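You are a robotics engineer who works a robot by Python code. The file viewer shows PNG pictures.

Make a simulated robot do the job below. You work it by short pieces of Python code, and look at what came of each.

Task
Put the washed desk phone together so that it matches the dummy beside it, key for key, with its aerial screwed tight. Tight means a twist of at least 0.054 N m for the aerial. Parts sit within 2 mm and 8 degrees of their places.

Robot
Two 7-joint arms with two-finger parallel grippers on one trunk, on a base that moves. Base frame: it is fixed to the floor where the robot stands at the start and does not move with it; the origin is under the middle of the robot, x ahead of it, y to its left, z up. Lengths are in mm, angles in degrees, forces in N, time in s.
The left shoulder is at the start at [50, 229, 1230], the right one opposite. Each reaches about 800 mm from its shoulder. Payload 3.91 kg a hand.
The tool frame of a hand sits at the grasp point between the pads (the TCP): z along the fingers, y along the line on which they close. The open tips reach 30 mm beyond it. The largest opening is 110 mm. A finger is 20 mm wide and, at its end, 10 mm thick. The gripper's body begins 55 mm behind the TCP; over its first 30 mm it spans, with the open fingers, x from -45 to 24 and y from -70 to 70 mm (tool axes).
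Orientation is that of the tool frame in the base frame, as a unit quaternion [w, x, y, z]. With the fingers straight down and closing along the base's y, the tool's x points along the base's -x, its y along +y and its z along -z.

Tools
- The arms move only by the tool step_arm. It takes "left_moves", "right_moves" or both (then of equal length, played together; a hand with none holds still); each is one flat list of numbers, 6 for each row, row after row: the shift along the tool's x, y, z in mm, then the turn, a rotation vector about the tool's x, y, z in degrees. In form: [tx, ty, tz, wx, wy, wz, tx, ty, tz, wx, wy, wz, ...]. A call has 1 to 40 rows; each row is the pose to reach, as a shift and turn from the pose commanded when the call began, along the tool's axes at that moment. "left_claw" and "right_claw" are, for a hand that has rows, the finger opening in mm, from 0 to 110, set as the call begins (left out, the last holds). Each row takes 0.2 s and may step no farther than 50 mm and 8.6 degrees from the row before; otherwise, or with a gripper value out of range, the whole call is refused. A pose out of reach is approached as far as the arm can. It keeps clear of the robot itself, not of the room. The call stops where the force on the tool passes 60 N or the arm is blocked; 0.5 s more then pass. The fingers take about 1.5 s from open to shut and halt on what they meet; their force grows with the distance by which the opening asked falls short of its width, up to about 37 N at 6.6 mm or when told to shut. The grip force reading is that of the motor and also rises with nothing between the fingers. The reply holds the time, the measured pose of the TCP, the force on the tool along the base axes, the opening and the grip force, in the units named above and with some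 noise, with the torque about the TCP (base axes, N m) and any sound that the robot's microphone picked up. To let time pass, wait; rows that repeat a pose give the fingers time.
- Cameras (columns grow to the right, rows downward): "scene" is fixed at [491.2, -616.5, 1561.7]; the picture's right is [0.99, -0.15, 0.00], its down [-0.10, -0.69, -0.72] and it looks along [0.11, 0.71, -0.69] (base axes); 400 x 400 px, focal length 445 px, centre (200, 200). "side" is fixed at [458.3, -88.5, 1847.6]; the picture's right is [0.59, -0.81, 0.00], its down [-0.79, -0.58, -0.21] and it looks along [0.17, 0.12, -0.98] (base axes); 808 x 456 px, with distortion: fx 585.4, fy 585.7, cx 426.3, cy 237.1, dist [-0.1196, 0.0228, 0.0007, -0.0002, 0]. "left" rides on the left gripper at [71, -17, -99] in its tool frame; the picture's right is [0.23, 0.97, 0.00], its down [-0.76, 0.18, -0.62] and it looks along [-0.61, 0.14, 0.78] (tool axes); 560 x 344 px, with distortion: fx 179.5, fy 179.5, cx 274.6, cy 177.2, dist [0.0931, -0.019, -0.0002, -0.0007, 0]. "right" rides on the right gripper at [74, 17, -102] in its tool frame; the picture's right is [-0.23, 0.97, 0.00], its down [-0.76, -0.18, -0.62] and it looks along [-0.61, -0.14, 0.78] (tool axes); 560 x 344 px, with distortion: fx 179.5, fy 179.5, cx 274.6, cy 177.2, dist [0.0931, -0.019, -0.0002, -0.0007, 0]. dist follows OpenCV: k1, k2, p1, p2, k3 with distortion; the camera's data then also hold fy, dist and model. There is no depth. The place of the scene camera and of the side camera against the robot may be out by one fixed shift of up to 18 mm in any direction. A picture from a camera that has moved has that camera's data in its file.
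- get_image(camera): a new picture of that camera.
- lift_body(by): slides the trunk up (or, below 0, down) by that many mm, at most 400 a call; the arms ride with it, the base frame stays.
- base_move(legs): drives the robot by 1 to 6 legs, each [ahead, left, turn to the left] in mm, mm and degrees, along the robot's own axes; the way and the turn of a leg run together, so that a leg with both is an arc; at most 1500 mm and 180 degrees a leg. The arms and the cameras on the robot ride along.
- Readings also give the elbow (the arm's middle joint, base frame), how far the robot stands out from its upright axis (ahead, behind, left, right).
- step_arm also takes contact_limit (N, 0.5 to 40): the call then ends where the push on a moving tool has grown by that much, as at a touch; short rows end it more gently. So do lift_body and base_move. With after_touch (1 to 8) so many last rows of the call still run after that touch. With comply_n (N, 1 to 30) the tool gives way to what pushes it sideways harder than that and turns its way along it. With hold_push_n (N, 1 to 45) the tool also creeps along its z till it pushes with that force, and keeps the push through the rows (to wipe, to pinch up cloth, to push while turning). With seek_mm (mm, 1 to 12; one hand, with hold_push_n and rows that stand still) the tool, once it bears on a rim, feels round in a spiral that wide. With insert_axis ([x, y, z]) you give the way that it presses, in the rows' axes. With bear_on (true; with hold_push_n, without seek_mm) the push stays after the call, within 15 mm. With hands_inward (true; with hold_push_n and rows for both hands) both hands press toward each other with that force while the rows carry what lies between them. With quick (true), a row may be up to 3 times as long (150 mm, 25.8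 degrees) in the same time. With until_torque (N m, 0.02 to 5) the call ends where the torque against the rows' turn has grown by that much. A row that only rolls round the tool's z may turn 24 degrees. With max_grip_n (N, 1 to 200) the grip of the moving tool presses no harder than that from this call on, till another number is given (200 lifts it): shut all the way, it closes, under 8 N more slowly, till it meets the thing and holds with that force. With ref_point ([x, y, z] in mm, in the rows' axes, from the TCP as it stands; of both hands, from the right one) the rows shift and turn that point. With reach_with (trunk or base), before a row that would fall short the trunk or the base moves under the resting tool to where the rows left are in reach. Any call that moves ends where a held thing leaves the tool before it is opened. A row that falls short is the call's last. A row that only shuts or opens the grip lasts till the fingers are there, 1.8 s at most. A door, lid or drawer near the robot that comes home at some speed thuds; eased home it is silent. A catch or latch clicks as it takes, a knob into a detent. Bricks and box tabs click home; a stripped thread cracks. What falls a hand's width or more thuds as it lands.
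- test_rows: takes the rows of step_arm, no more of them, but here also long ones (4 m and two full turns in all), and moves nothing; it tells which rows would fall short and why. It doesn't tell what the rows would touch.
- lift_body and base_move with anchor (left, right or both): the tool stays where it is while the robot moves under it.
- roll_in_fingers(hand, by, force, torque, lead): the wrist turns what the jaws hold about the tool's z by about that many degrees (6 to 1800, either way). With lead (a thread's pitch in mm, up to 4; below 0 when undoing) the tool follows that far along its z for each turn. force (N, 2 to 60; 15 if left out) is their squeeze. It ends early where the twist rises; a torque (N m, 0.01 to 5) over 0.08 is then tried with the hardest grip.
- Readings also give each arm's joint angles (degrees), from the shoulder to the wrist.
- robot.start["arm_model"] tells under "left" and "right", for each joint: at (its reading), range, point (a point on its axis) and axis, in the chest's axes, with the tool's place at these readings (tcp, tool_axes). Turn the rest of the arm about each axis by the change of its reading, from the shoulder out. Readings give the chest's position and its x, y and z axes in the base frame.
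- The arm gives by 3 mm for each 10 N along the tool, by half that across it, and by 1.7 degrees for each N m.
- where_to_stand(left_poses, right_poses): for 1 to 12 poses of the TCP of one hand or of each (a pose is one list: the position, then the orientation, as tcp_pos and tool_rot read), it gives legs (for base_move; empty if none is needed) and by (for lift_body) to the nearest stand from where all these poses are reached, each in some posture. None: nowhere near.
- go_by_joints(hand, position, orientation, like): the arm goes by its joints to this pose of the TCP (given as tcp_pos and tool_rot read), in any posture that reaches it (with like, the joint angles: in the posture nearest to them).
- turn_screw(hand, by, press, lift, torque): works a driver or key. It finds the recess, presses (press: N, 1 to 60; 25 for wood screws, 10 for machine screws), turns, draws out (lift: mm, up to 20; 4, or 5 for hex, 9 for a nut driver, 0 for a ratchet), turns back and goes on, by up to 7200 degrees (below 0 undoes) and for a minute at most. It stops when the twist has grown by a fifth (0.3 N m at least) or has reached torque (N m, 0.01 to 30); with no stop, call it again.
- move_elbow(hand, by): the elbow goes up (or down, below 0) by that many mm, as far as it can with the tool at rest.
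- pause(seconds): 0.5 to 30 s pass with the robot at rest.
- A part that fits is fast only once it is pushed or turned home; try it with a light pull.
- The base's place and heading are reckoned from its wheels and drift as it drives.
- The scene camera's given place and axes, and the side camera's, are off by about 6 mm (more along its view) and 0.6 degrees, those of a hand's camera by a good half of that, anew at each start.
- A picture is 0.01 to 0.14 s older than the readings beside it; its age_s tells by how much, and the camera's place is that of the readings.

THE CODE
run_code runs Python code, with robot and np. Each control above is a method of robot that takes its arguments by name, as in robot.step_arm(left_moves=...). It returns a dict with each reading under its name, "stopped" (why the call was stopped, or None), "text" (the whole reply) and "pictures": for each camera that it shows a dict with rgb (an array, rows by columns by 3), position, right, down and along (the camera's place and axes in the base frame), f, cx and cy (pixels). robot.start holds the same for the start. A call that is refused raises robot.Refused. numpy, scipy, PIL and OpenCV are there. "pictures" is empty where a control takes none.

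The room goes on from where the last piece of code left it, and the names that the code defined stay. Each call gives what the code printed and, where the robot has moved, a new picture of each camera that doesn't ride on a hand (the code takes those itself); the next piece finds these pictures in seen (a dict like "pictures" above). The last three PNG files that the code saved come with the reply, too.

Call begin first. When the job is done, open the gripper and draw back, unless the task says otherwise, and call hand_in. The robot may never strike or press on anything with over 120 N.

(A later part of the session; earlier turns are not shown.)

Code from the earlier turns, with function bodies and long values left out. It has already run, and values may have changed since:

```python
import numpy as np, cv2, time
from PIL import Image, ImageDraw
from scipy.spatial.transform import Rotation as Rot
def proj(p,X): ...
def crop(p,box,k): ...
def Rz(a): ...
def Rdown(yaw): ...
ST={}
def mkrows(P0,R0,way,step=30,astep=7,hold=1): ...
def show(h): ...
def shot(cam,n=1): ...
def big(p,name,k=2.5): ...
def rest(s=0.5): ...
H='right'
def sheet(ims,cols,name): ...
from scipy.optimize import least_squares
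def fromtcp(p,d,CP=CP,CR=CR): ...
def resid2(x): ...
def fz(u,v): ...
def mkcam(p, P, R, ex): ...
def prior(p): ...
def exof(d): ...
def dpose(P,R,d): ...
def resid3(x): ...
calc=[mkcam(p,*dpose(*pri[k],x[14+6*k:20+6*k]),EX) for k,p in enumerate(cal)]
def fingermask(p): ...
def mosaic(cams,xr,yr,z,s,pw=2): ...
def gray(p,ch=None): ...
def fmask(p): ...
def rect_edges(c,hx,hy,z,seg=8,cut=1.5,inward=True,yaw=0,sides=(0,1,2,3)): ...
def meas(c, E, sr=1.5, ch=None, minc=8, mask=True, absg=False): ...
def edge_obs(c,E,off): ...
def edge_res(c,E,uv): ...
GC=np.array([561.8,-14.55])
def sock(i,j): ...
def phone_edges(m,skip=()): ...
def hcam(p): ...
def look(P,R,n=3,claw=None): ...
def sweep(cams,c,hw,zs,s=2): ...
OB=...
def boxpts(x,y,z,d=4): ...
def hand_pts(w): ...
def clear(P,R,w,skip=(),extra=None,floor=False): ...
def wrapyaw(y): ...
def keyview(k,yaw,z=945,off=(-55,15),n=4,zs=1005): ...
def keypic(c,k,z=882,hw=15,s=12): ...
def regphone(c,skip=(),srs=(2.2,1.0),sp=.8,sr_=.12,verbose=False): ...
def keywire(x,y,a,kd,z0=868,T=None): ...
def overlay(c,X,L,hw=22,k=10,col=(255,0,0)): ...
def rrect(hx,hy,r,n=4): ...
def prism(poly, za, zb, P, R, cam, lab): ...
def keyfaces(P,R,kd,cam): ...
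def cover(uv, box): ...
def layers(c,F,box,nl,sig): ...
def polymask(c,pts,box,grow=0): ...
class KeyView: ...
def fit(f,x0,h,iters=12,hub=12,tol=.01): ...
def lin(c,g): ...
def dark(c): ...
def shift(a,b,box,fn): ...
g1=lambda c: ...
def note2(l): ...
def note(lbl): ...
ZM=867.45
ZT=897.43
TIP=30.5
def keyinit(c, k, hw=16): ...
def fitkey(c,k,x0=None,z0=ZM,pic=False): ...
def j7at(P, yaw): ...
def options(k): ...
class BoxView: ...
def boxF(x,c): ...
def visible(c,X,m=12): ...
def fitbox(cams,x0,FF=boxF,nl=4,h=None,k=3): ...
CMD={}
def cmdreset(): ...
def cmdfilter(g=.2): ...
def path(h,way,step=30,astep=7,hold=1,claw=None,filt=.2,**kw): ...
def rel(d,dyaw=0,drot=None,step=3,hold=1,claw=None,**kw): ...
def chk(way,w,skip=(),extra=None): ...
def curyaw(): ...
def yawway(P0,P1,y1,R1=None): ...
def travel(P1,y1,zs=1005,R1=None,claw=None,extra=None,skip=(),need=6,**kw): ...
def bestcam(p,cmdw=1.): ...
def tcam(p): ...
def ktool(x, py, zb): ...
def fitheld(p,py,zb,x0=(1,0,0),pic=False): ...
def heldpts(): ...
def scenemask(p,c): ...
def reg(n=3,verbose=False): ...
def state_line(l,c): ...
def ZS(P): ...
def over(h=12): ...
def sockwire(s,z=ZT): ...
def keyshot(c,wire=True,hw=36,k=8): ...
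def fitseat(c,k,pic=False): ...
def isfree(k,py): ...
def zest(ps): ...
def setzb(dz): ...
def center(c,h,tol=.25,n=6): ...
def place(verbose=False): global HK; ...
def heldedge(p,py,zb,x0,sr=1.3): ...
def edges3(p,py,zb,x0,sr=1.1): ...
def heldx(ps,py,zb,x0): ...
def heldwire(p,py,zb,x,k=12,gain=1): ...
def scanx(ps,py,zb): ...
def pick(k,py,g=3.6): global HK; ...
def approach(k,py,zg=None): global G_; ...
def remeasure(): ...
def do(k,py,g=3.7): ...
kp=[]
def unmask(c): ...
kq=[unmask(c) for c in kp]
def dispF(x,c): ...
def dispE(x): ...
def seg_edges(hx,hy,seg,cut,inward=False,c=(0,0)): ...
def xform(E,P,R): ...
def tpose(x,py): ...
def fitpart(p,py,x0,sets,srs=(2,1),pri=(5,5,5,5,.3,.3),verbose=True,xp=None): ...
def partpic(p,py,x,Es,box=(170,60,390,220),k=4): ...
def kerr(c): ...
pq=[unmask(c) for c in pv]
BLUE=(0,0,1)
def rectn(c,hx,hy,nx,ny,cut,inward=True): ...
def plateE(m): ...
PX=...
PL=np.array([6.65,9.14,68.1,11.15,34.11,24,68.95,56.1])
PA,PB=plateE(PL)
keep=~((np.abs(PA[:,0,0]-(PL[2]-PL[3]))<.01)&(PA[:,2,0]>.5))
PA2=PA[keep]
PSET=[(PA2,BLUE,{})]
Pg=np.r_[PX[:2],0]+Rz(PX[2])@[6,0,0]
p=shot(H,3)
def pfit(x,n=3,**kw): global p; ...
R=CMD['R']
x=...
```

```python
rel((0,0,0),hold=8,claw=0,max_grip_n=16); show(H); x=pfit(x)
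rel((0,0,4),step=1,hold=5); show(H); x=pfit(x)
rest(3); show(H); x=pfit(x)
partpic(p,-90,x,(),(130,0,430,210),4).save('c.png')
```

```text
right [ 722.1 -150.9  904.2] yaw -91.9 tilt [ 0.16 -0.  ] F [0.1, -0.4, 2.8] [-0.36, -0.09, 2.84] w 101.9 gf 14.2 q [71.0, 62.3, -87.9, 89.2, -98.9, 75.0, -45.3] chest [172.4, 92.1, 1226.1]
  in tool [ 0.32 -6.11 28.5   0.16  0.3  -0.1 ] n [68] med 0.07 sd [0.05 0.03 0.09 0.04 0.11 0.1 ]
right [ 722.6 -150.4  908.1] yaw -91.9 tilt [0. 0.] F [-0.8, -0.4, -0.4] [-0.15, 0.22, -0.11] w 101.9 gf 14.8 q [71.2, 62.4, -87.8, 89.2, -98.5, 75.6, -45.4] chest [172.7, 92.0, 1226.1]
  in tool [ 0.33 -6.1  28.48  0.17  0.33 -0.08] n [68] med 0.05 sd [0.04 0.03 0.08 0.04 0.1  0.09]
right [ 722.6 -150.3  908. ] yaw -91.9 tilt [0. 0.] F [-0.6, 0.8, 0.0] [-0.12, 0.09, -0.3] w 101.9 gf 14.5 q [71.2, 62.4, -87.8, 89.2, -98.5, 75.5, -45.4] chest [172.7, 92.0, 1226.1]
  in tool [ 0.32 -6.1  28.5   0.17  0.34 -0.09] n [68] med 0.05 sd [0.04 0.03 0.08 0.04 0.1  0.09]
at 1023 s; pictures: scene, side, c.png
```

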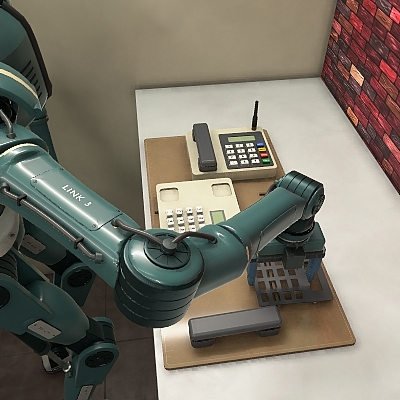

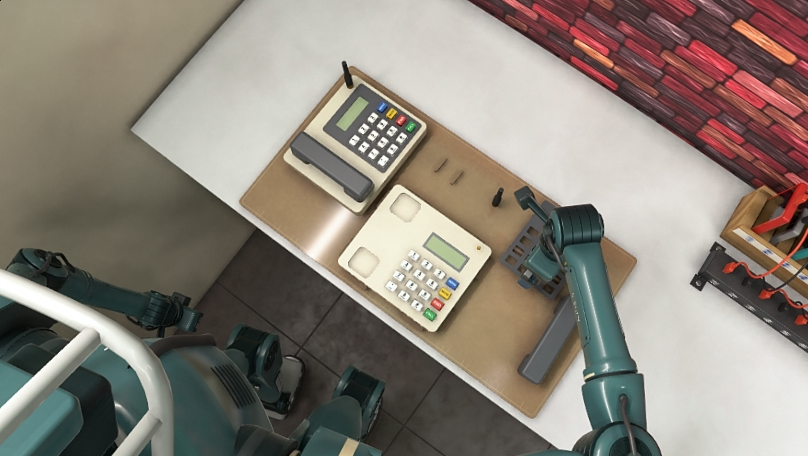

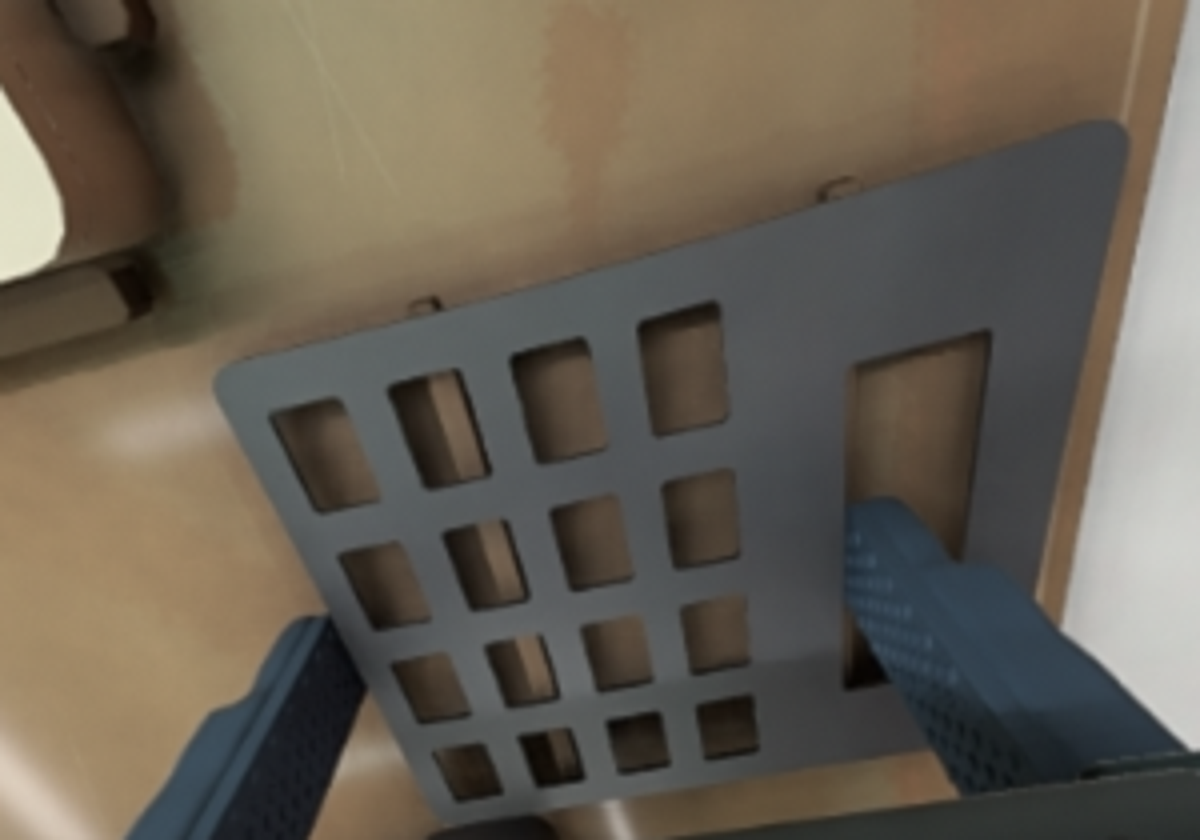

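```python
def capfit(cams,i,j,z=905.35):
    E0=np.array(rectn((0,0),6,8.5,2,2,1.8,False)); x=np.r_[sock(i,j),0,0,0]; col=j==3; O=[]
    for c in cams:
        E=xform(E0,np.r_[x[:2],z],np.eye(3))
        ch=[(-1,0,1),(0,1,-1),(1,-1,0),(-1,1,0)][i] if col else None
        off,st,ok=meas(c,E,1.0,ch=ch if col else None,minc=12)
        if col: ok&=((E[:,0]-c['position'])*E[:,2]).sum(1)>0
        O.append((c,ok,edge_obs(c,E,off)[ok]))
    def f(x):
        E=xform(np.array(rectn((0,0),6+x[3],8.5+x[4],2,2,1.8,False)),np.r_[x[:2],z],Rz(x[2]))
        return np.concatenate([edge_res(c,E[ok],u) for c,ok,u in O if ok.any()]+[[x[2]*.05,x[3]*1.5,x[4]*1.5]])
    s=least_squares(f,x,loss='cauchy',f_scale=.2); return s.x-np.r_[sock(i,j),0,0,0],len(s.fun)
CAP=np.array([capfit(kq,i,j)[0] for i in range(4) for j in range(4)]); print(CAP)
XP=x.copy(); Pt,Rk=tpose(XP,-90)
HK=dict(k='plate',py=-90,Pk=Pt+Rk@[0,0,-2],Rk=Rk,T=np.r_[GC,ZT],pts=boxpts((-45,93),(-56,56),(-2,0),6)@Rk.T+Pt); OB.pop('plate')
R=Rdown(-90); Pf=HK['T']+[0,0,20]-R@HK['Pk']; P0=CMD['P']
way=[(np.r_[P0[:2],962],CMD['R']),(np.array([Pf[0],-135,962]),R),(np.r_[Pf[:2],962],R),(Pf,R)]
print(chk(way[1:],102,extra=HK['pts']) if 0 else [clear(P,Rr,102,extra=HK['pts']) for P,Rr in mkrows(way[0][0],way[0][1],way[1:],25,4,0)])
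r=path(H,way,step=9,hold=3); show(H); x=pfit(XP); big(p,'r.png',2.5)
```

```text
[[ -0.27   0.34   0.22   0.01  -0.09]
 [ -0.33  -0.02   0.71  -0.05  -0.03]
 [ -0.57   0.44  -0.19  -0.19  -0.13]
 [ -0.75   0.6    0.34   0.06   0.  ]
 [ -0.09   0.26   0.41  -0.16  -0.07]
 [  0.13  -0.13   0.06  -0.12   0.02]
 [  0.19 572.96   0.     0.    -0.  ]
 [  0.37 574.8   -0.    -0.    -0.  ]
 [ -0.45   0.12   0.53  -0.13  -0.12]
 [ -0.49  -0.38   0.32  -0.13   0.02]
 [ -0.4   -0.4    0.38  -0.12  -0.08]
 [ -0.19 553.89  -0.     0.     0.  ]
 [  0.16  -0.35   0.26  -0.01  -0.08]
 [ -0.15  -0.21   0.4   -0.05   0.01]
 [ -0.36  -0.36   0.16  -0.09  -0.09]
 [ -0.05   0.09  -0.21  -0.09  -0.  ]]
[(14.616467293464192, 'hs'), (15.630333025217247, 'hs'), (16.881231546171925, 'hs'), (18.34498341820557, 'hs'), (20.163608845017354, 'hs'), (22.32512152340426, 'hs'), (24.642158732947767, 'hs'), (25.021157199054972, 'stud'), (25.080860041389474, 'stud'), (25.125799367491044, 'stud'), (25.185681517325655, 'stud'), (25.205902170109717, 'pad'), (11.137340487603934, 'pad')]
right [568.  -15.8 947.8] yaw -89.8 tilt [0.24 0.08] F [-0.4, 0.1, -0.4] [0.05, -0.06, -0.17] w 101.9 gf 14.1 q [73.4, 56.7, -89.6, 125.1, -105.4, 84.1, -6.0] chest [172.7, 92.0, 1226.1]
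  in tool [ 0.51 -6.22 27.92  0.31  0.77  0.06] n [41] med 0.12 sd [0.06 0.05 0.11 0.06 0.15 0.12]
at 1033 s; pictures: scene, side, r.png
```

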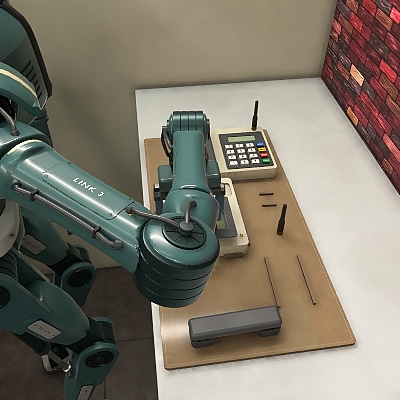

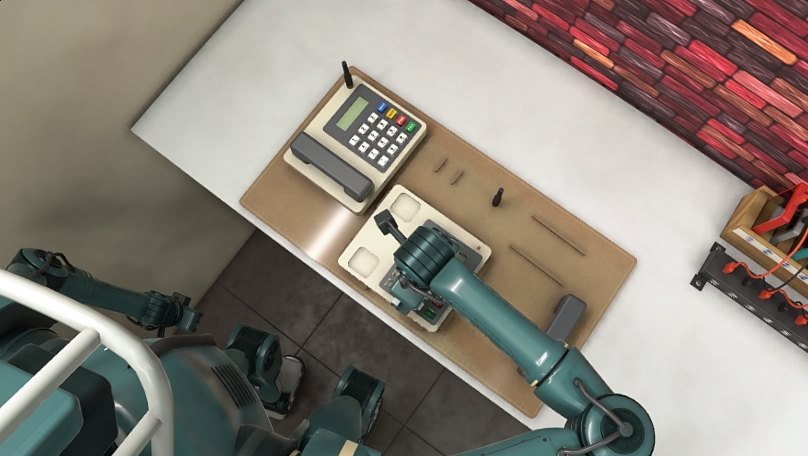

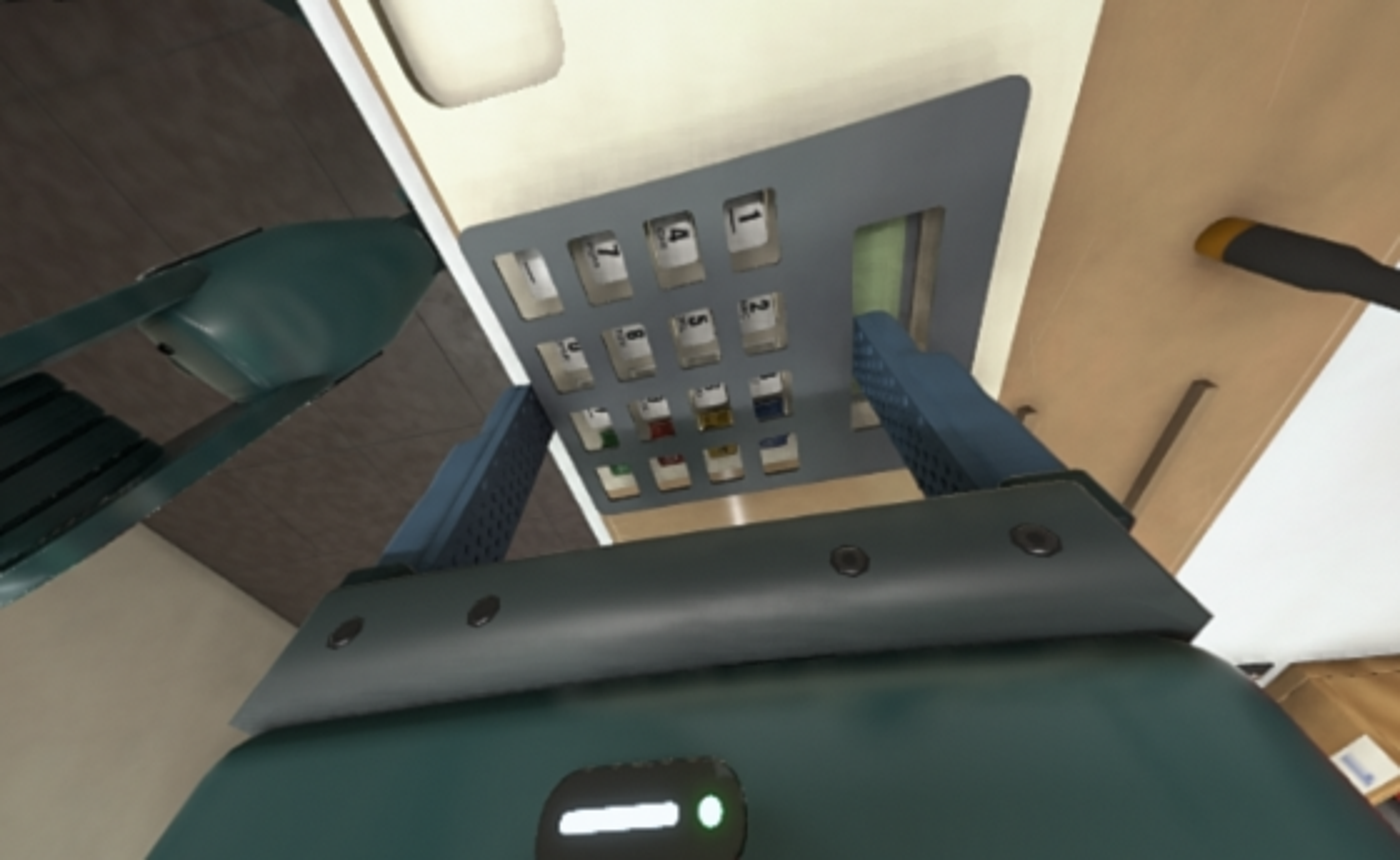

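```python
PSET2=[(PB,None,dict(absg=True,minc=15)),(PA2,None,dict(absg=True,minc=20))]
x=fitpart(p,-90,XP,PSET2,srs=(.9,.7),pri=(5,5,5,5,1,1)); print(XP)
HK['T']=np.r_[GC+[-.2,.05],ZT+8]
c=reg(3,True); e,w=state_line('hover',c)
c=center(c,2,tol=.2,n=8); state_line('low',c)
def capwires(c,box=(150,20,400,220),k=7):
    im=crop(c,box,k); d=ImageDraw.Draw(im)
    for n in range(16):
        i,j=divmod(n,4); o=np.clip(CAP[n,:2],-.5,.5); q=(proj(c,np.c_[rrect(6,8.5,0)+sock(i,j)+o,np.full(4,905.35)])-box[:2]+.5)*k-.5
        for a in q: d.ellipse([a[0]-1.5,a[1]-1.5,a[0]+1.5,a[1]+1.5],fill=(255,0,0))
    return im
capwires(c).save('c.png')
```

```text
in tool [ 0.39 -6.07 28.59  0.11  0.08 -0.06] n [26, 28] med 0.07 sd [0.03 0.07 0.09 0.04 0.13 0.07]
[ 0.32 -6.1  28.5   0.17  0.34 -0.09]
reg n 12 med 0.02 d [ 0.46  0.2  -0.01  0.03 -0.02 -0.03] sd [0.31 0.11 0.21]
  hover  err [ 0.76 -0.62 12.  ] rot [-0.02  0.13  0.  ] n 12 sd [0.31 0.11 0.21] F [0.05, -0.06, -0.17]
  centred in 2 [0.15 0.13 1.9 ] [ 0.05  0.13 -0.1 ]
  low    err [0.15 0.13 1.9 ] rot [ 0.05  0.13 -0.1 ] n 11 sd [0.3  0.09 0.23] F [0.12, -0.09, -0.4]
at 1035 s; pictures: scene, side, c.png
```

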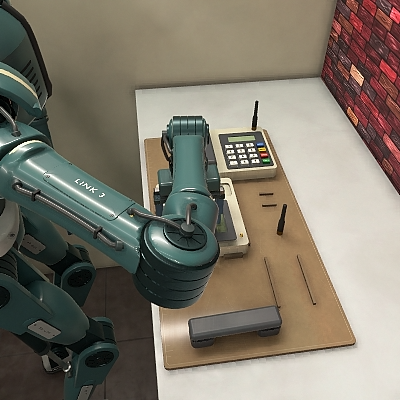

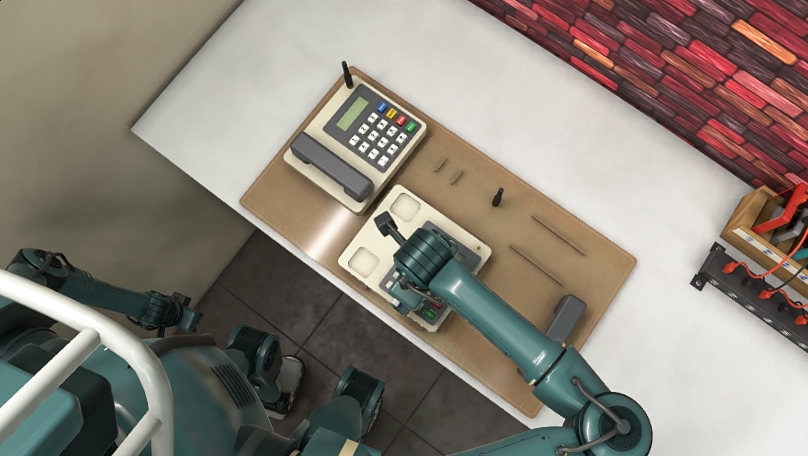

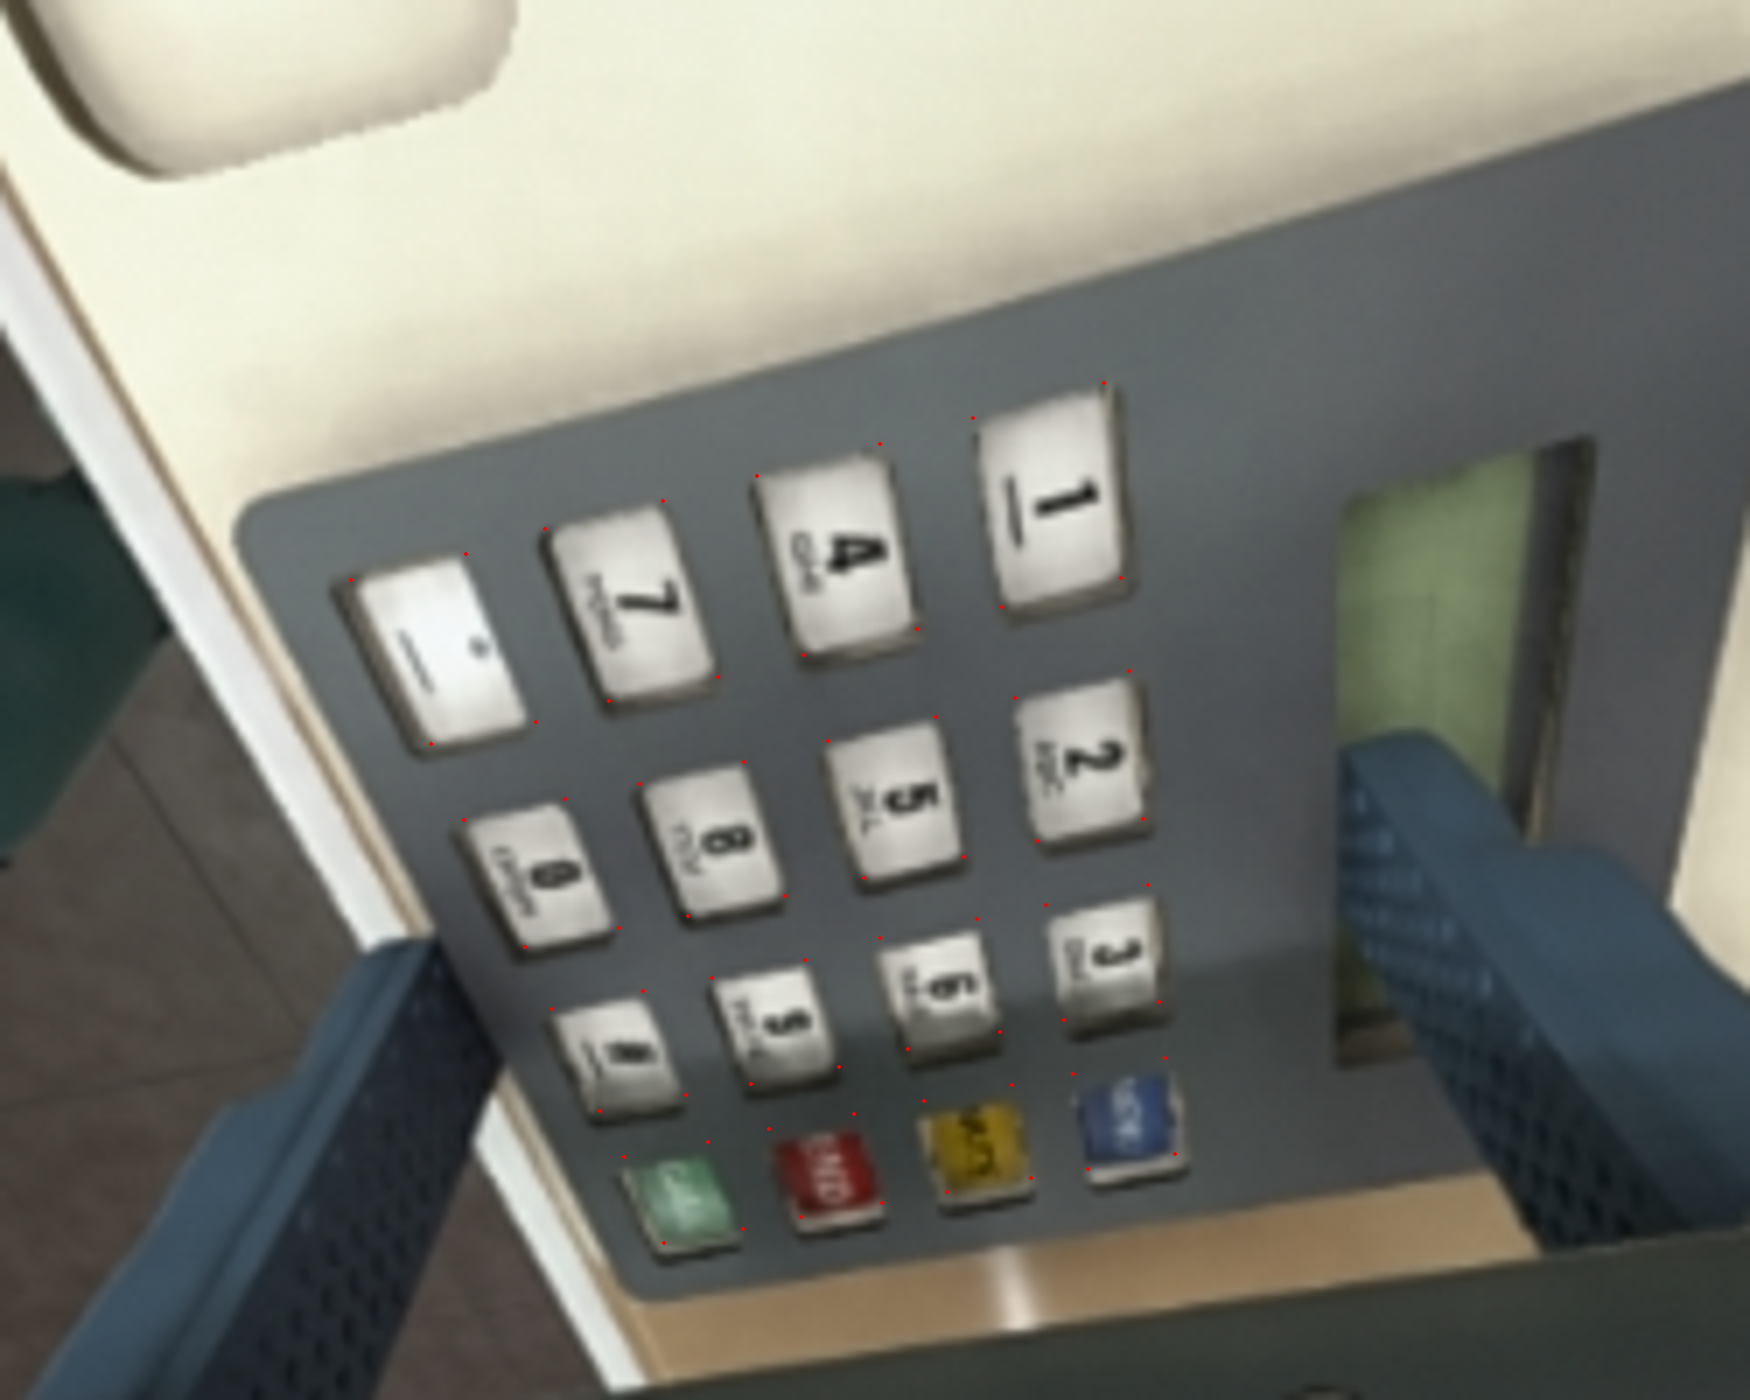

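```python
for i in range(14):
    rel((0,0,-1),hold=4); c=reg(3); e,w=state_line('down',c); F=np.array(ST['r']['right_mean force'])
    if F[2]>1.6 or np.abs(F[:2]).max()>3.5: break
print(ST['r']['right_ft_torque'],ST['r']['text'].splitlines()[-1])
x=fitpart(c,-90,XP,PSET2[:1],srs=(1.2,.7),pri=(5,5,5,5,2,2)); capwires(c,k=6).save('c.png')
```

```text
down   err [0.16 0.11 1.86] rot [ 0.05  0.13 -0.08] n 11 sd [0.3  0.09 0.23] F [0.23, -0.01, -0.33]
  down   err [0.16 0.17 0.69] rot [ 0.13  0.12 -0.05] n 12 sd [0.29 0.09 0.21] F [-0.07, 0.15, -0.24]
  down   err [ 0.   -0.81 -0.38] rot [ 0.09  0.12 -0.  ] n 12 sd [0.29 0.09 0.2 ] F [0.12, 0.31, -0.16]
  down   err [-0.05 -0.8  -1.41] rot [ 0.01  0.12 -0.01] n 13 sd [0.28 0.08 0.18] F [-0.11, 0.02, -0.02]
  down   err [-0.12 -0.76 -2.46] rot [ 0.02  0.12 -0.05] n 14 sd [0.28 0.08 0.16] F [0.15, -0.11, -0.59]
  down   err [-0.18 -0.77 -3.53] rot [ 0.04  0.13 -0.09] n 15 sd [0.27 0.08 0.15] F [-0.2, -0.24, -0.31]
  down   err [-0.46 -0.13 -4.09] rot [ 0.08  0.13 -0.09] n 15 sd [0.26 0.08 0.15] F [0.08, 0.33, -0.26]
  down   err [-0.53 -0.15 -5.07] rot [-0.04  0.14 -0.12] n 17 sd [0.26 0.08 0.13] F [0.25, -0.07, -0.57]
  down   err [-0.5  -0.11 -5.04] rot [-0.04  0.14 -0.11] n 17 sd [0.26 0.08 0.13] F [0.16, -0.07, -0.84]
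  down   err [-0.59 -0.13 -7.1 ] rot [-0.03  0.12 -0.11] n 16 sd [0.26 0.07 0.14] F [0.09, 0.17, -0.19]
  down   err [ 0.26 -0.2  -7.41] rot [-0.02  0.34 -0.09] n 15 sd [0.26 0.07 0.15] F [-0.29, -0.14, 1.34]
  down   err [ 0.24 -0.21 -7.45] rot [-0.05  0.36 -0.09] n 15 sd [0.26 0.07 0.15] F [0.17, -0.02, 2.76]
[-0.04, 0.13, 0.0] stops so far: 1
numpy/_core/fromnumeric.py:3860: RuntimeWarning: Mean of empty slice.
  return _methods._mean(a, axis=axis, dtype=dtype,
numpy/_core/_methods.py:144: RuntimeWarning: invalid value encountered in scalar divide
  ret = ret.dtype.type(ret / rcount)
  in tool [ 0.32 -6.1  28.5   0.17  0.34 -0.09] n [0] med nan sd [5. 5. 5. 5. 2. 2.]
at 1048 s; pictures: scene, side, c.png
```

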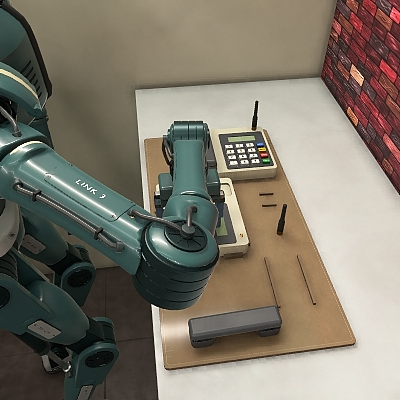

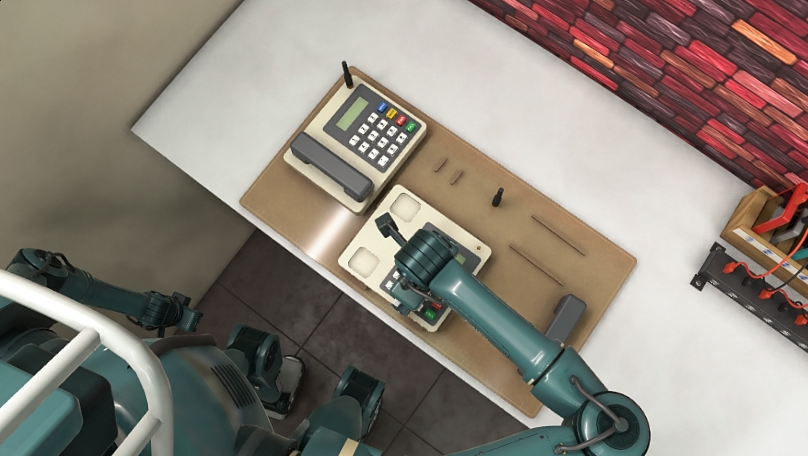

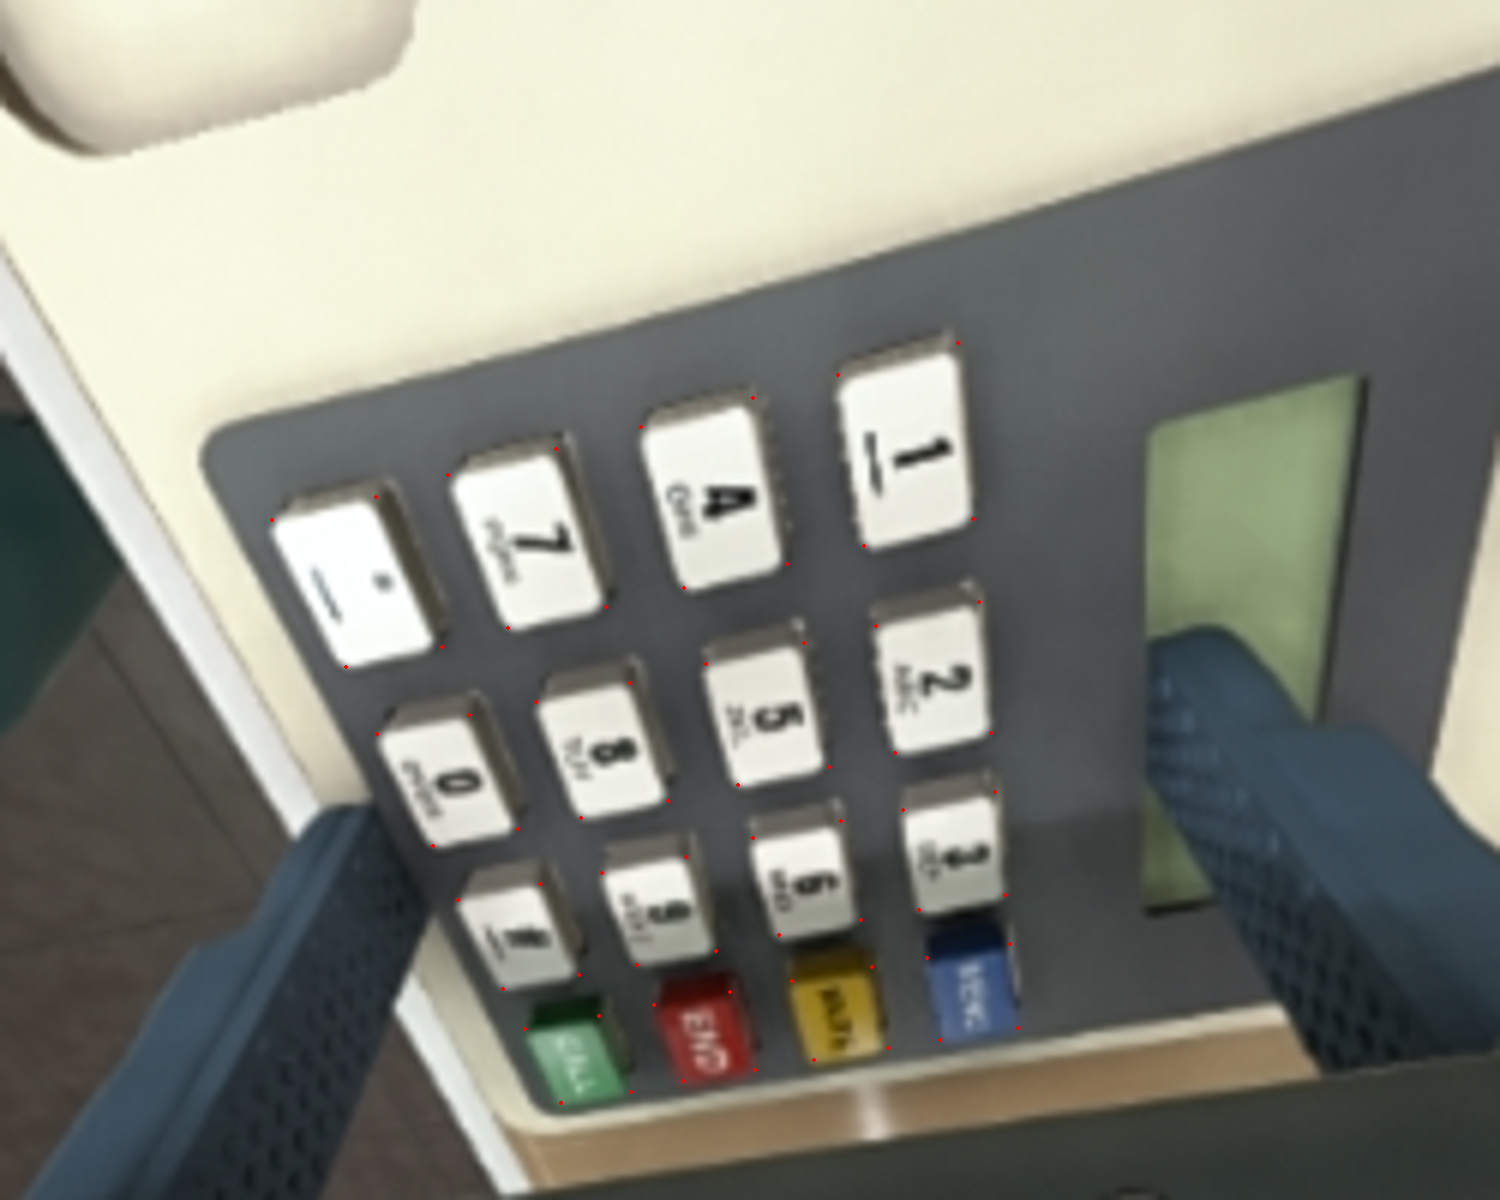

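```python
KNOWN=set(ST['r'].keys())|{'left_mean force','right_mean force'}; print([k for k in KNOWN if 'left' not in k and 'right' not in k])
def upd(r):
    ST['r']=r
    if r.get('stopped'): print('STOPPED:',r['stopped'])
    for l in r['text'].splitlines():
        if l.split(':')[0] not in KNOWN and not l.startswith(('stopped','stops so far','right joints allow')): print('  >>',l)
    return r
rel((0,0,.8),hold=2); rel((0,0,0),hold=5,claw=107); rel((0,0,25),step=5,hold=3); HK={}
PLATEPTS=boxpts((-45,93),(-56,56),(0,2),30)+np.r_[GC,ZT]
def plate_on(c):
    x=np.r_[GC,0,ZT+2,0,0]; q=unmask(c)
    def T(x): return np.r_[x[:2],x[3]],Rot.from_rotvec(np.radians([x[4],x[5],x[2]])).as_matrix()
    for sr in(1.6,.9):
        E=xform(PB,*T(x)); E=E*1; Ei=E.copy(); Ei[:,2]*=-1
        off,st,ok=meas(q,Ei,sr,minc=15); ok&=((E[:,0]-c['position'])*E[:,2]).sum(1)>0; uv=edge_obs(q,Ei,off)[ok]
    return ok,uv
fv_=[]
for P,y in (((575,-30,985),-90),((545,0,985),-180),((620,-20,985),0)):
    travel(P,y,zs=985,claw=107); rest(.5); fv_.append(reg(4,True))
def plate_fit(cams):
    x=np.r_[GC,0,ZT+2,0,0]
    def T(x): return np.r_[x[:2],x[3]],Rot.from_rotvec(np.radians([x[4],x[5],x[2]])).as_matrix()
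    for sr in(1.6,.9):
        O=[]
        for c in cams:
            q=unmask(c); E=xform(PB,*T(x)); Ei=E.copy(); Ei[:,2]*=-1
            off,st,ok=meas(q,Ei,sr,minc=15); ok&=((E[:,0]-c['position'])*E[:,2]).sum(1)>0; O.append((c,ok,edge_obs(q,Ei,off)[ok]))
        s=least_squares(lambda x:np.concatenate([edge_res(c,xform(PB[ok],*T(x)),uv) for c,ok,uv in O]+[x[4:]*.1]),x,loss='cauchy',f_scale=.2); x=s.x
    print('plate: offset',x[:2]-GC,'yaw %.2f top over phone %.2f tilt'%(x[2],x[3]-ZT),x[4:],len(s.fun),np.median(np.abs(s.fun)))
plate_fit(fv_); sheet([p['rgb'][:230] for p in fv_],3,'c.png')
```

```text
['robot x, y, heading', 'pictures', 'stops so far', 't', 'stopped', 'chest axes', 'text', 'chest position', 'stands out']
  >> heard: snap
reg n 29 med 0.05 d [ 0.67 -0.54  0.17  0.13  0.06  0.1 ] sd [0.29 0.23 0.08]
reg n 22 med 0.04 d [ 0.05 -0.31  0.2  -0.04 -0.07  0.14] sd [0.28 0.35 0.19]
reg n 33 med 0.04 d [-0.03 -0.83  0.56  0.01  0.07  0.08] sd [0.21 0.27 0.15]
plate: offset [ 0.08 -0.08] yaw 0.07 top over phone 1.50 tilt [0.1 0. ] 74 0.060711730033189
at 1065 s; pictures: scene, side, c.png
```

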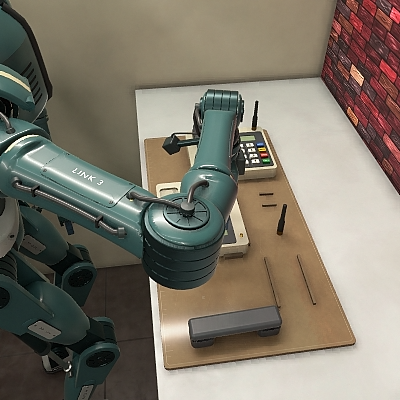

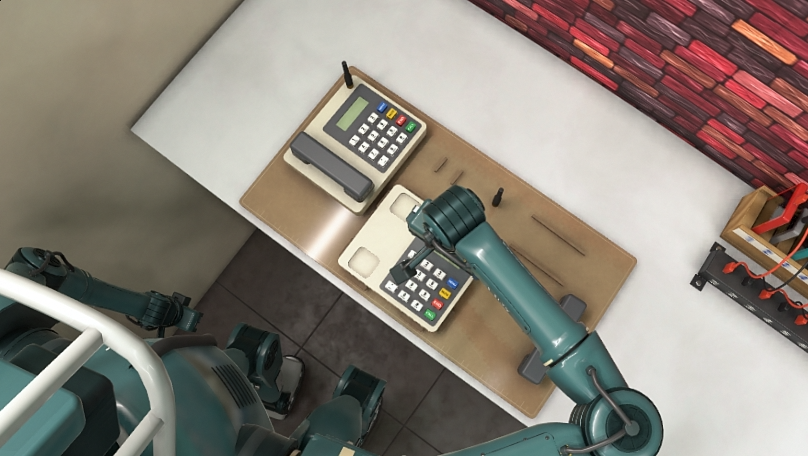

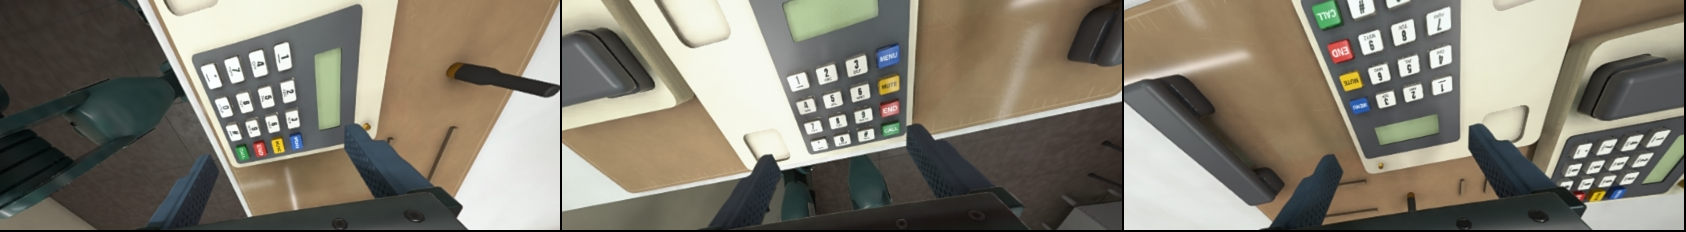

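```python
OB['plateon']=(585.8,-14.55,69,56,0,899.6)
av=[]
for P,y in (((690,-30,985),0),((735,-75,1000),-90),((700,-60,990),-180),((665,-100,960),-90),((640,-50,960),-180),((690,-60,990),0)):
    travel(P,y,zs=1005,claw=60); rest(.5); av.append(reg(4,True))
A0=np.array([756,-30.5])
def rectify(c,X0,hw=16,z0=862,z1=956,s=8):
    # picture of the vertical plane through X0 that faces the camera
    d=np.r_[X0[:2]-c['position'][:2],0]; d/=np.linalg.norm(d); t=np.array([d[1],-d[0],0])
    U,Z=np.meshgrid((np.arange(2*hw*s)+.5)/s-hw,z1-(np.arange(int((z1-z0)*s))+.5)/s)
    X=np.r_[X0[:2],0]+U[...,None]*t+Z[...,None]*[0,0,1]; uv=proj(c,X).astype(np.float32)
    im=Image.fromarray(cv2.remap(c['rgb'],uv[...,0],uv[...,1],cv2.INTER_CUBIC)); dr=ImageDraw.Draw(im)
    for z in range(int(np.ceil(z0/10))*10,int(z1),10): dr.line([(0,(z1-z)*s),(14,(z1-z)*s)],fill=(255,0,0)); dr.text((16,(z1-z)*s-5),str(z),fill=(255,0,0))
    return im
sheet([rectify(c,A0) for c in (fv_[0],av[0],av[3],av[4],pq[0],pq[3],pq[4])],7,'c.png')
sheet([overlay(c,[666.5,-54.5,901],None,14,11) for c in av+[fv_[1],fv_[2],calc[5],calc[4],kp[0],calc[16]]],6,'d.png')
```

```text
reg n 30 med 0.02 d [-0.25 -0.33  0.14 -0.03  0.01  0.09] sd [0.26 0.2  0.21]
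reg n 26 med 0.03 d [-0.14 -1.35  0.3   0.08 -0.    0.04] sd [0.11 0.42 0.68]
reg n 29 med 0.05 d [ 0.31 -1.09 -0.23 -0.14 -0.03  0.01] sd [0.31 0.33 0.47]
reg n 22 med 0.02 d [-0.1  -0.65 -0.16  0.2  -0.05  0.08] sd [0.14 0.26 0.47]
reg n 41 med 0.05 d [-0.69 -0.78  0.76 -0.04 -0.14  0.03] sd [0.14 0.21 0.39]
reg n 26 med 0.04 d [-0.4  -0.25  0.4  -0.03  0.03  0.  ] sd [0.31 0.19 0.3 ]
at 1095 s; pictures: scene, side, c.png, d.png
```

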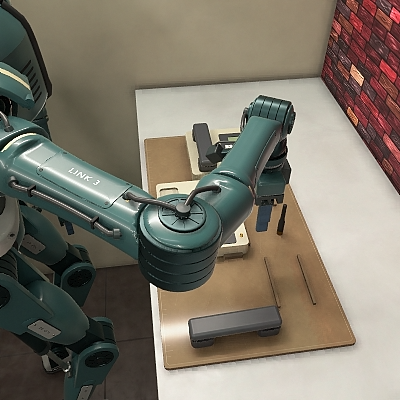

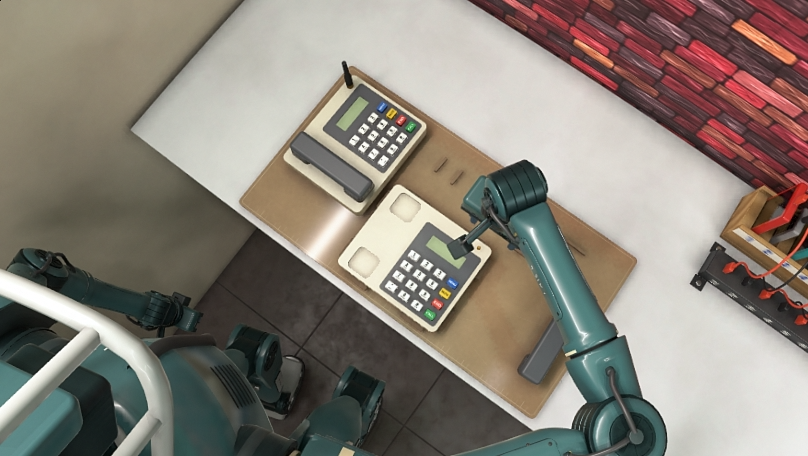

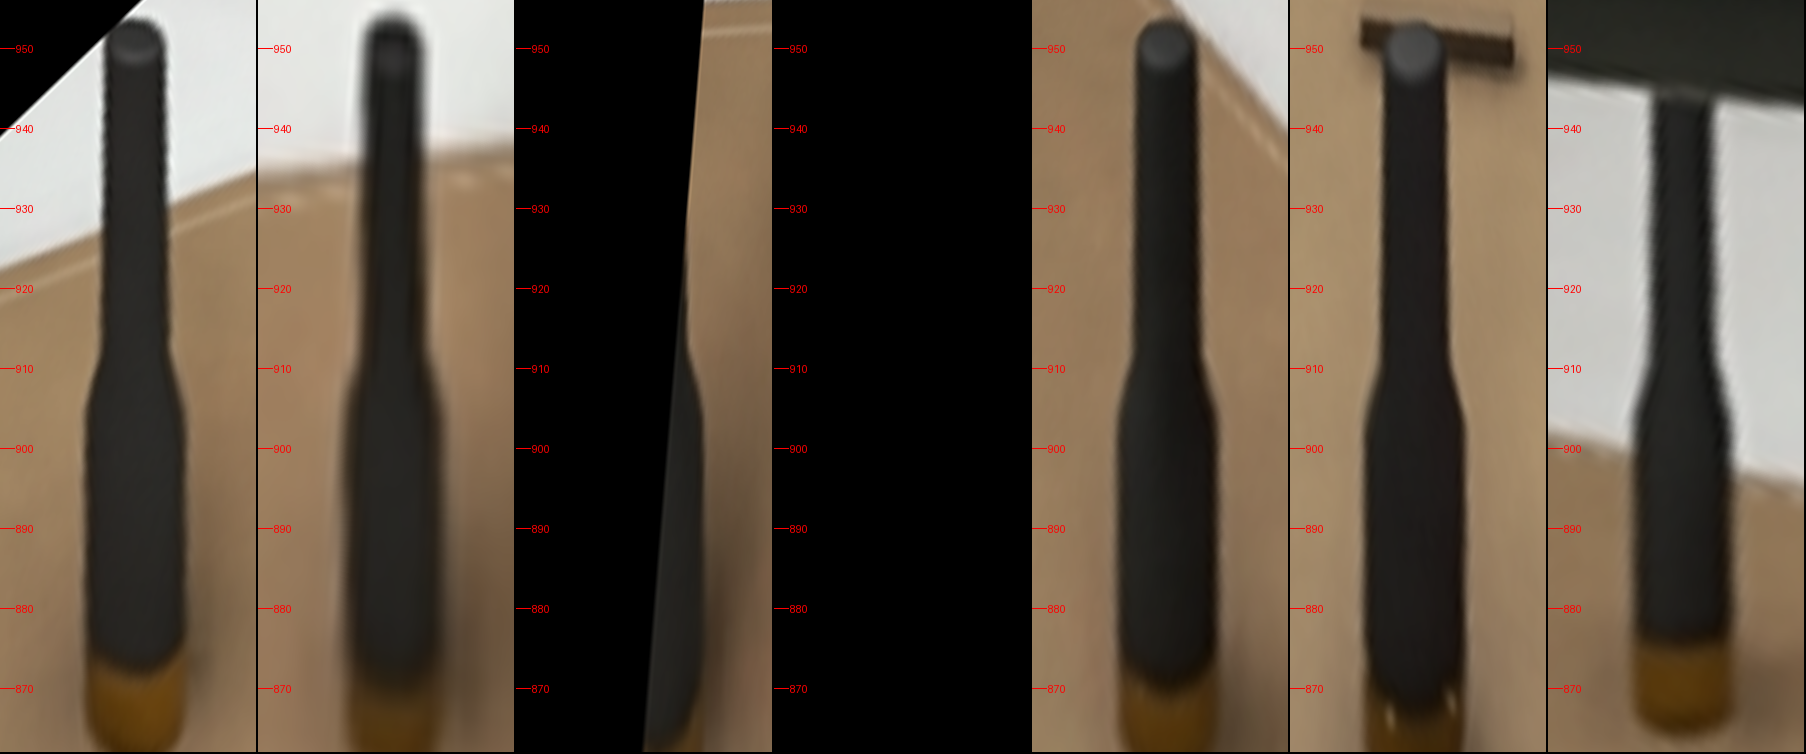

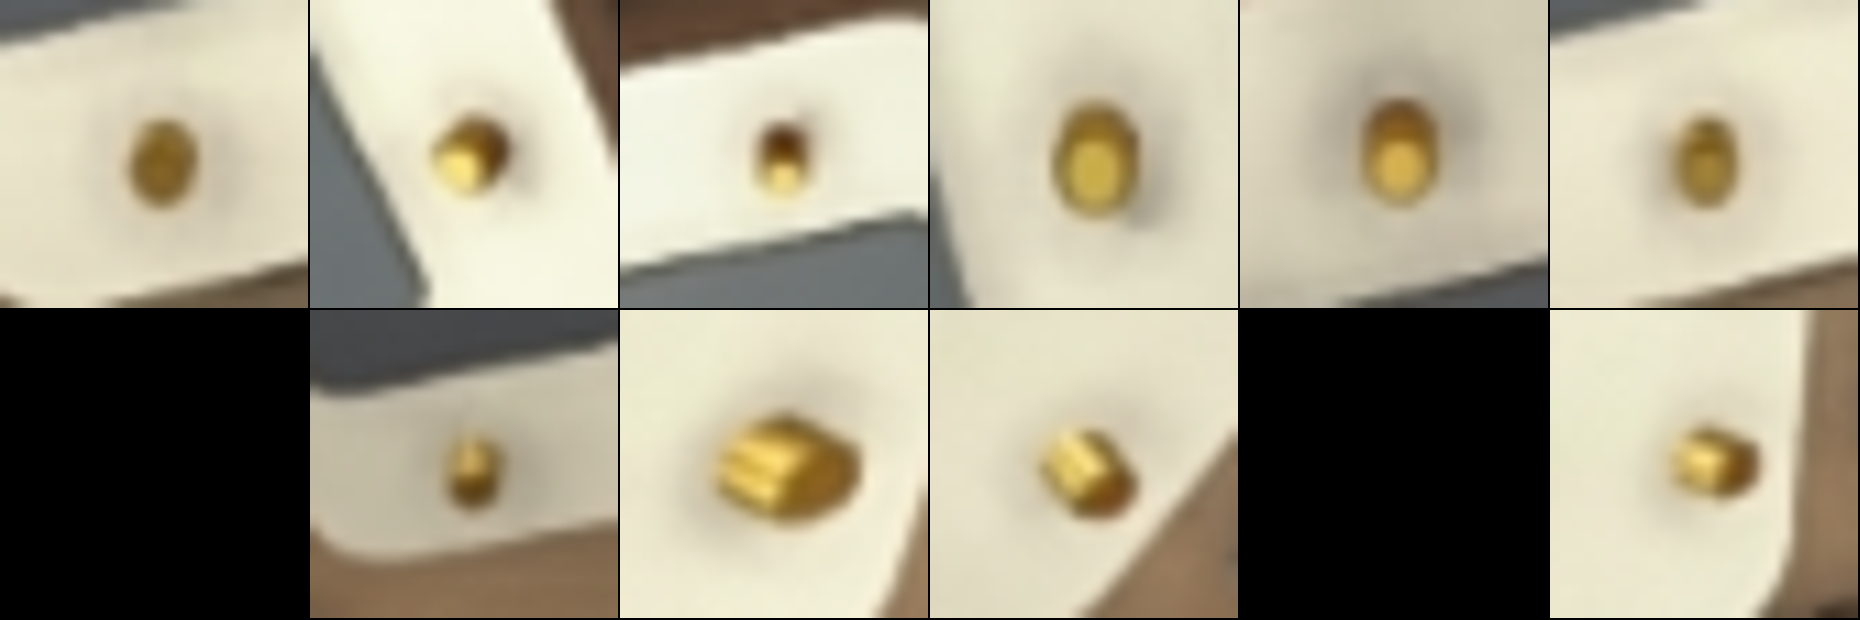

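```python
def circ(r,n=20): t=np.linspace(0,2*np.pi,n,endpoint=False); return np.c_[np.cos(t),np.sin(t)]*r
def hullF(c,pts,lab):
    uv=proj(c,pts).astype(np.float32); idx=cv2.convexHull(uv,returnPoints=False).ravel(); return (pts[idx],lab)
def ring(P,R,r,z): return np.c_[circ(r),np.full(20,z)]@R.T+P
def studF(x,c):
    P=np.r_[x[:2],ZT]; I=np.eye(3)
    return [hullF(c,np.vstack([ring(P,I,x[2],0),ring(P,I,x[2],x[3])]),1),(ring(P,I,x[2]-.4,x[3]),2)]
cs=[unmask(c) for c in av]+[calc[i] for i in(3,4,5,6,16,19)]
cs=[c for c in cs if visible(c,[666.5,-54.5,901],10)]
x=np.array([666.5,-54.5,3,7.])
class Chan(BoxView):
    def __init__(s,*a,**k):
        super().__init__(*a,**k); I=s.I; s.I=((I[...,2])/(I[...,0]+5)*200)[...,None].repeat(3,-1)
for sig in(1.2,.7):
    B=[Chan(c,studF(x,c),3,grow=3) for c in cs]
    x,rms=fit(lambda x:np.concatenate([b.res(studF(x,b.c),sig) for b in B]),x,.1,iters=7); print(x,rms,len(cs))
STUD=x.copy()
for b in B: print(fit(lambda y:b.res(studF(np.r_[y,STUD[2:]],b.c),.7),STUD[:2],.1,iters=5)[0]-STUD[:2],end=' ')
# aerial: silhouette edges
PROF=[(1,6.25),(9,6.25),(34,6.25),(45,4.15),(82,3.75)]
def aerE(c,P,R,hs,rs):
    E=[]
    for (h0,h1),(r0,r1) in zip(hs,rs):
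        M=P+R@[0,0,(h0+h1)/2]; a=R[:,2]; v=c['position']-M; v-=a*(v@a); D=np.linalg.norm(v); v/=D; t=np.cross(a,v)
        for s in(-1,1):
            sn=(r0+r1)/2/D; n=s*t*np.sqrt(1-sn*sn)+v*sn
            E.append([P+a*h0+n*r0,P+a*h1+n*r1,-n])
    return np.array(E)
HS=[(13,19),(19,25),(25,31),(48,56),(56,64),(64,72),(72,79)]
def RS(x): return [(x[0],x[0])]*3+[tuple(np.interp(h,(45,82),x[1:3])) for h in HS[3:]]
cs=[unmask(c) for c in (fv_[0],av[0],av[1],av[2],av[5])]; x=np.array([756,-30.5,6.25,4.15,3.75])
for sr in(2.5,1.2):
    O=[]
    for c in cs:
        E=aerE(c,np.r_[x[:2],ZM],np.eye(3),HS,RS(x[2:])); off,st,ok=meas(c,E,sr,minc=12); O.append((c,ok,edge_obs(c,E,off)[ok]))
    s=least_squares(lambda x:np.concatenate([edge_res(c,aerE(c,np.r_[x[:2],ZM],np.eye(3),HS,RS(x[2:]))[ok],uv) for c,ok,uv in O if ok.any()]),x,loss='soft_l1',f_scale=.3); x=s.x
    print('\n',x,[int(o[1].sum()) for o in O],np.median(np.abs(s.fun)))
AER=x.copy()
```

```text
[666.85 -54.45   2.67   6.58] 6.384237255048151 11
[666.84 -54.46   2.61   6.5 ] 6.060423633262794 11
[-0.11  0.04] [-0.6  -0.45] [-1.12  0.19] [-0.06 -0.26] [-0.27  0.13] [ 0.08 -0.13] [ 0.09 -0.05] [0.06 0.04] [-0.15  0.15] [-0.03 -0.01] [ 0.24 -0.09] 
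 [755.68 -31.35   6.31   4.5    3.77] [13, 14, 14, 14, 7] 0.10611924994784641

 [755.68 -31.35   6.31   4.4    3.83] [14, 14, 12, 14, 8] 0.08116940067335528
at 1095 s; pictures: none, as the robot has not moved
```

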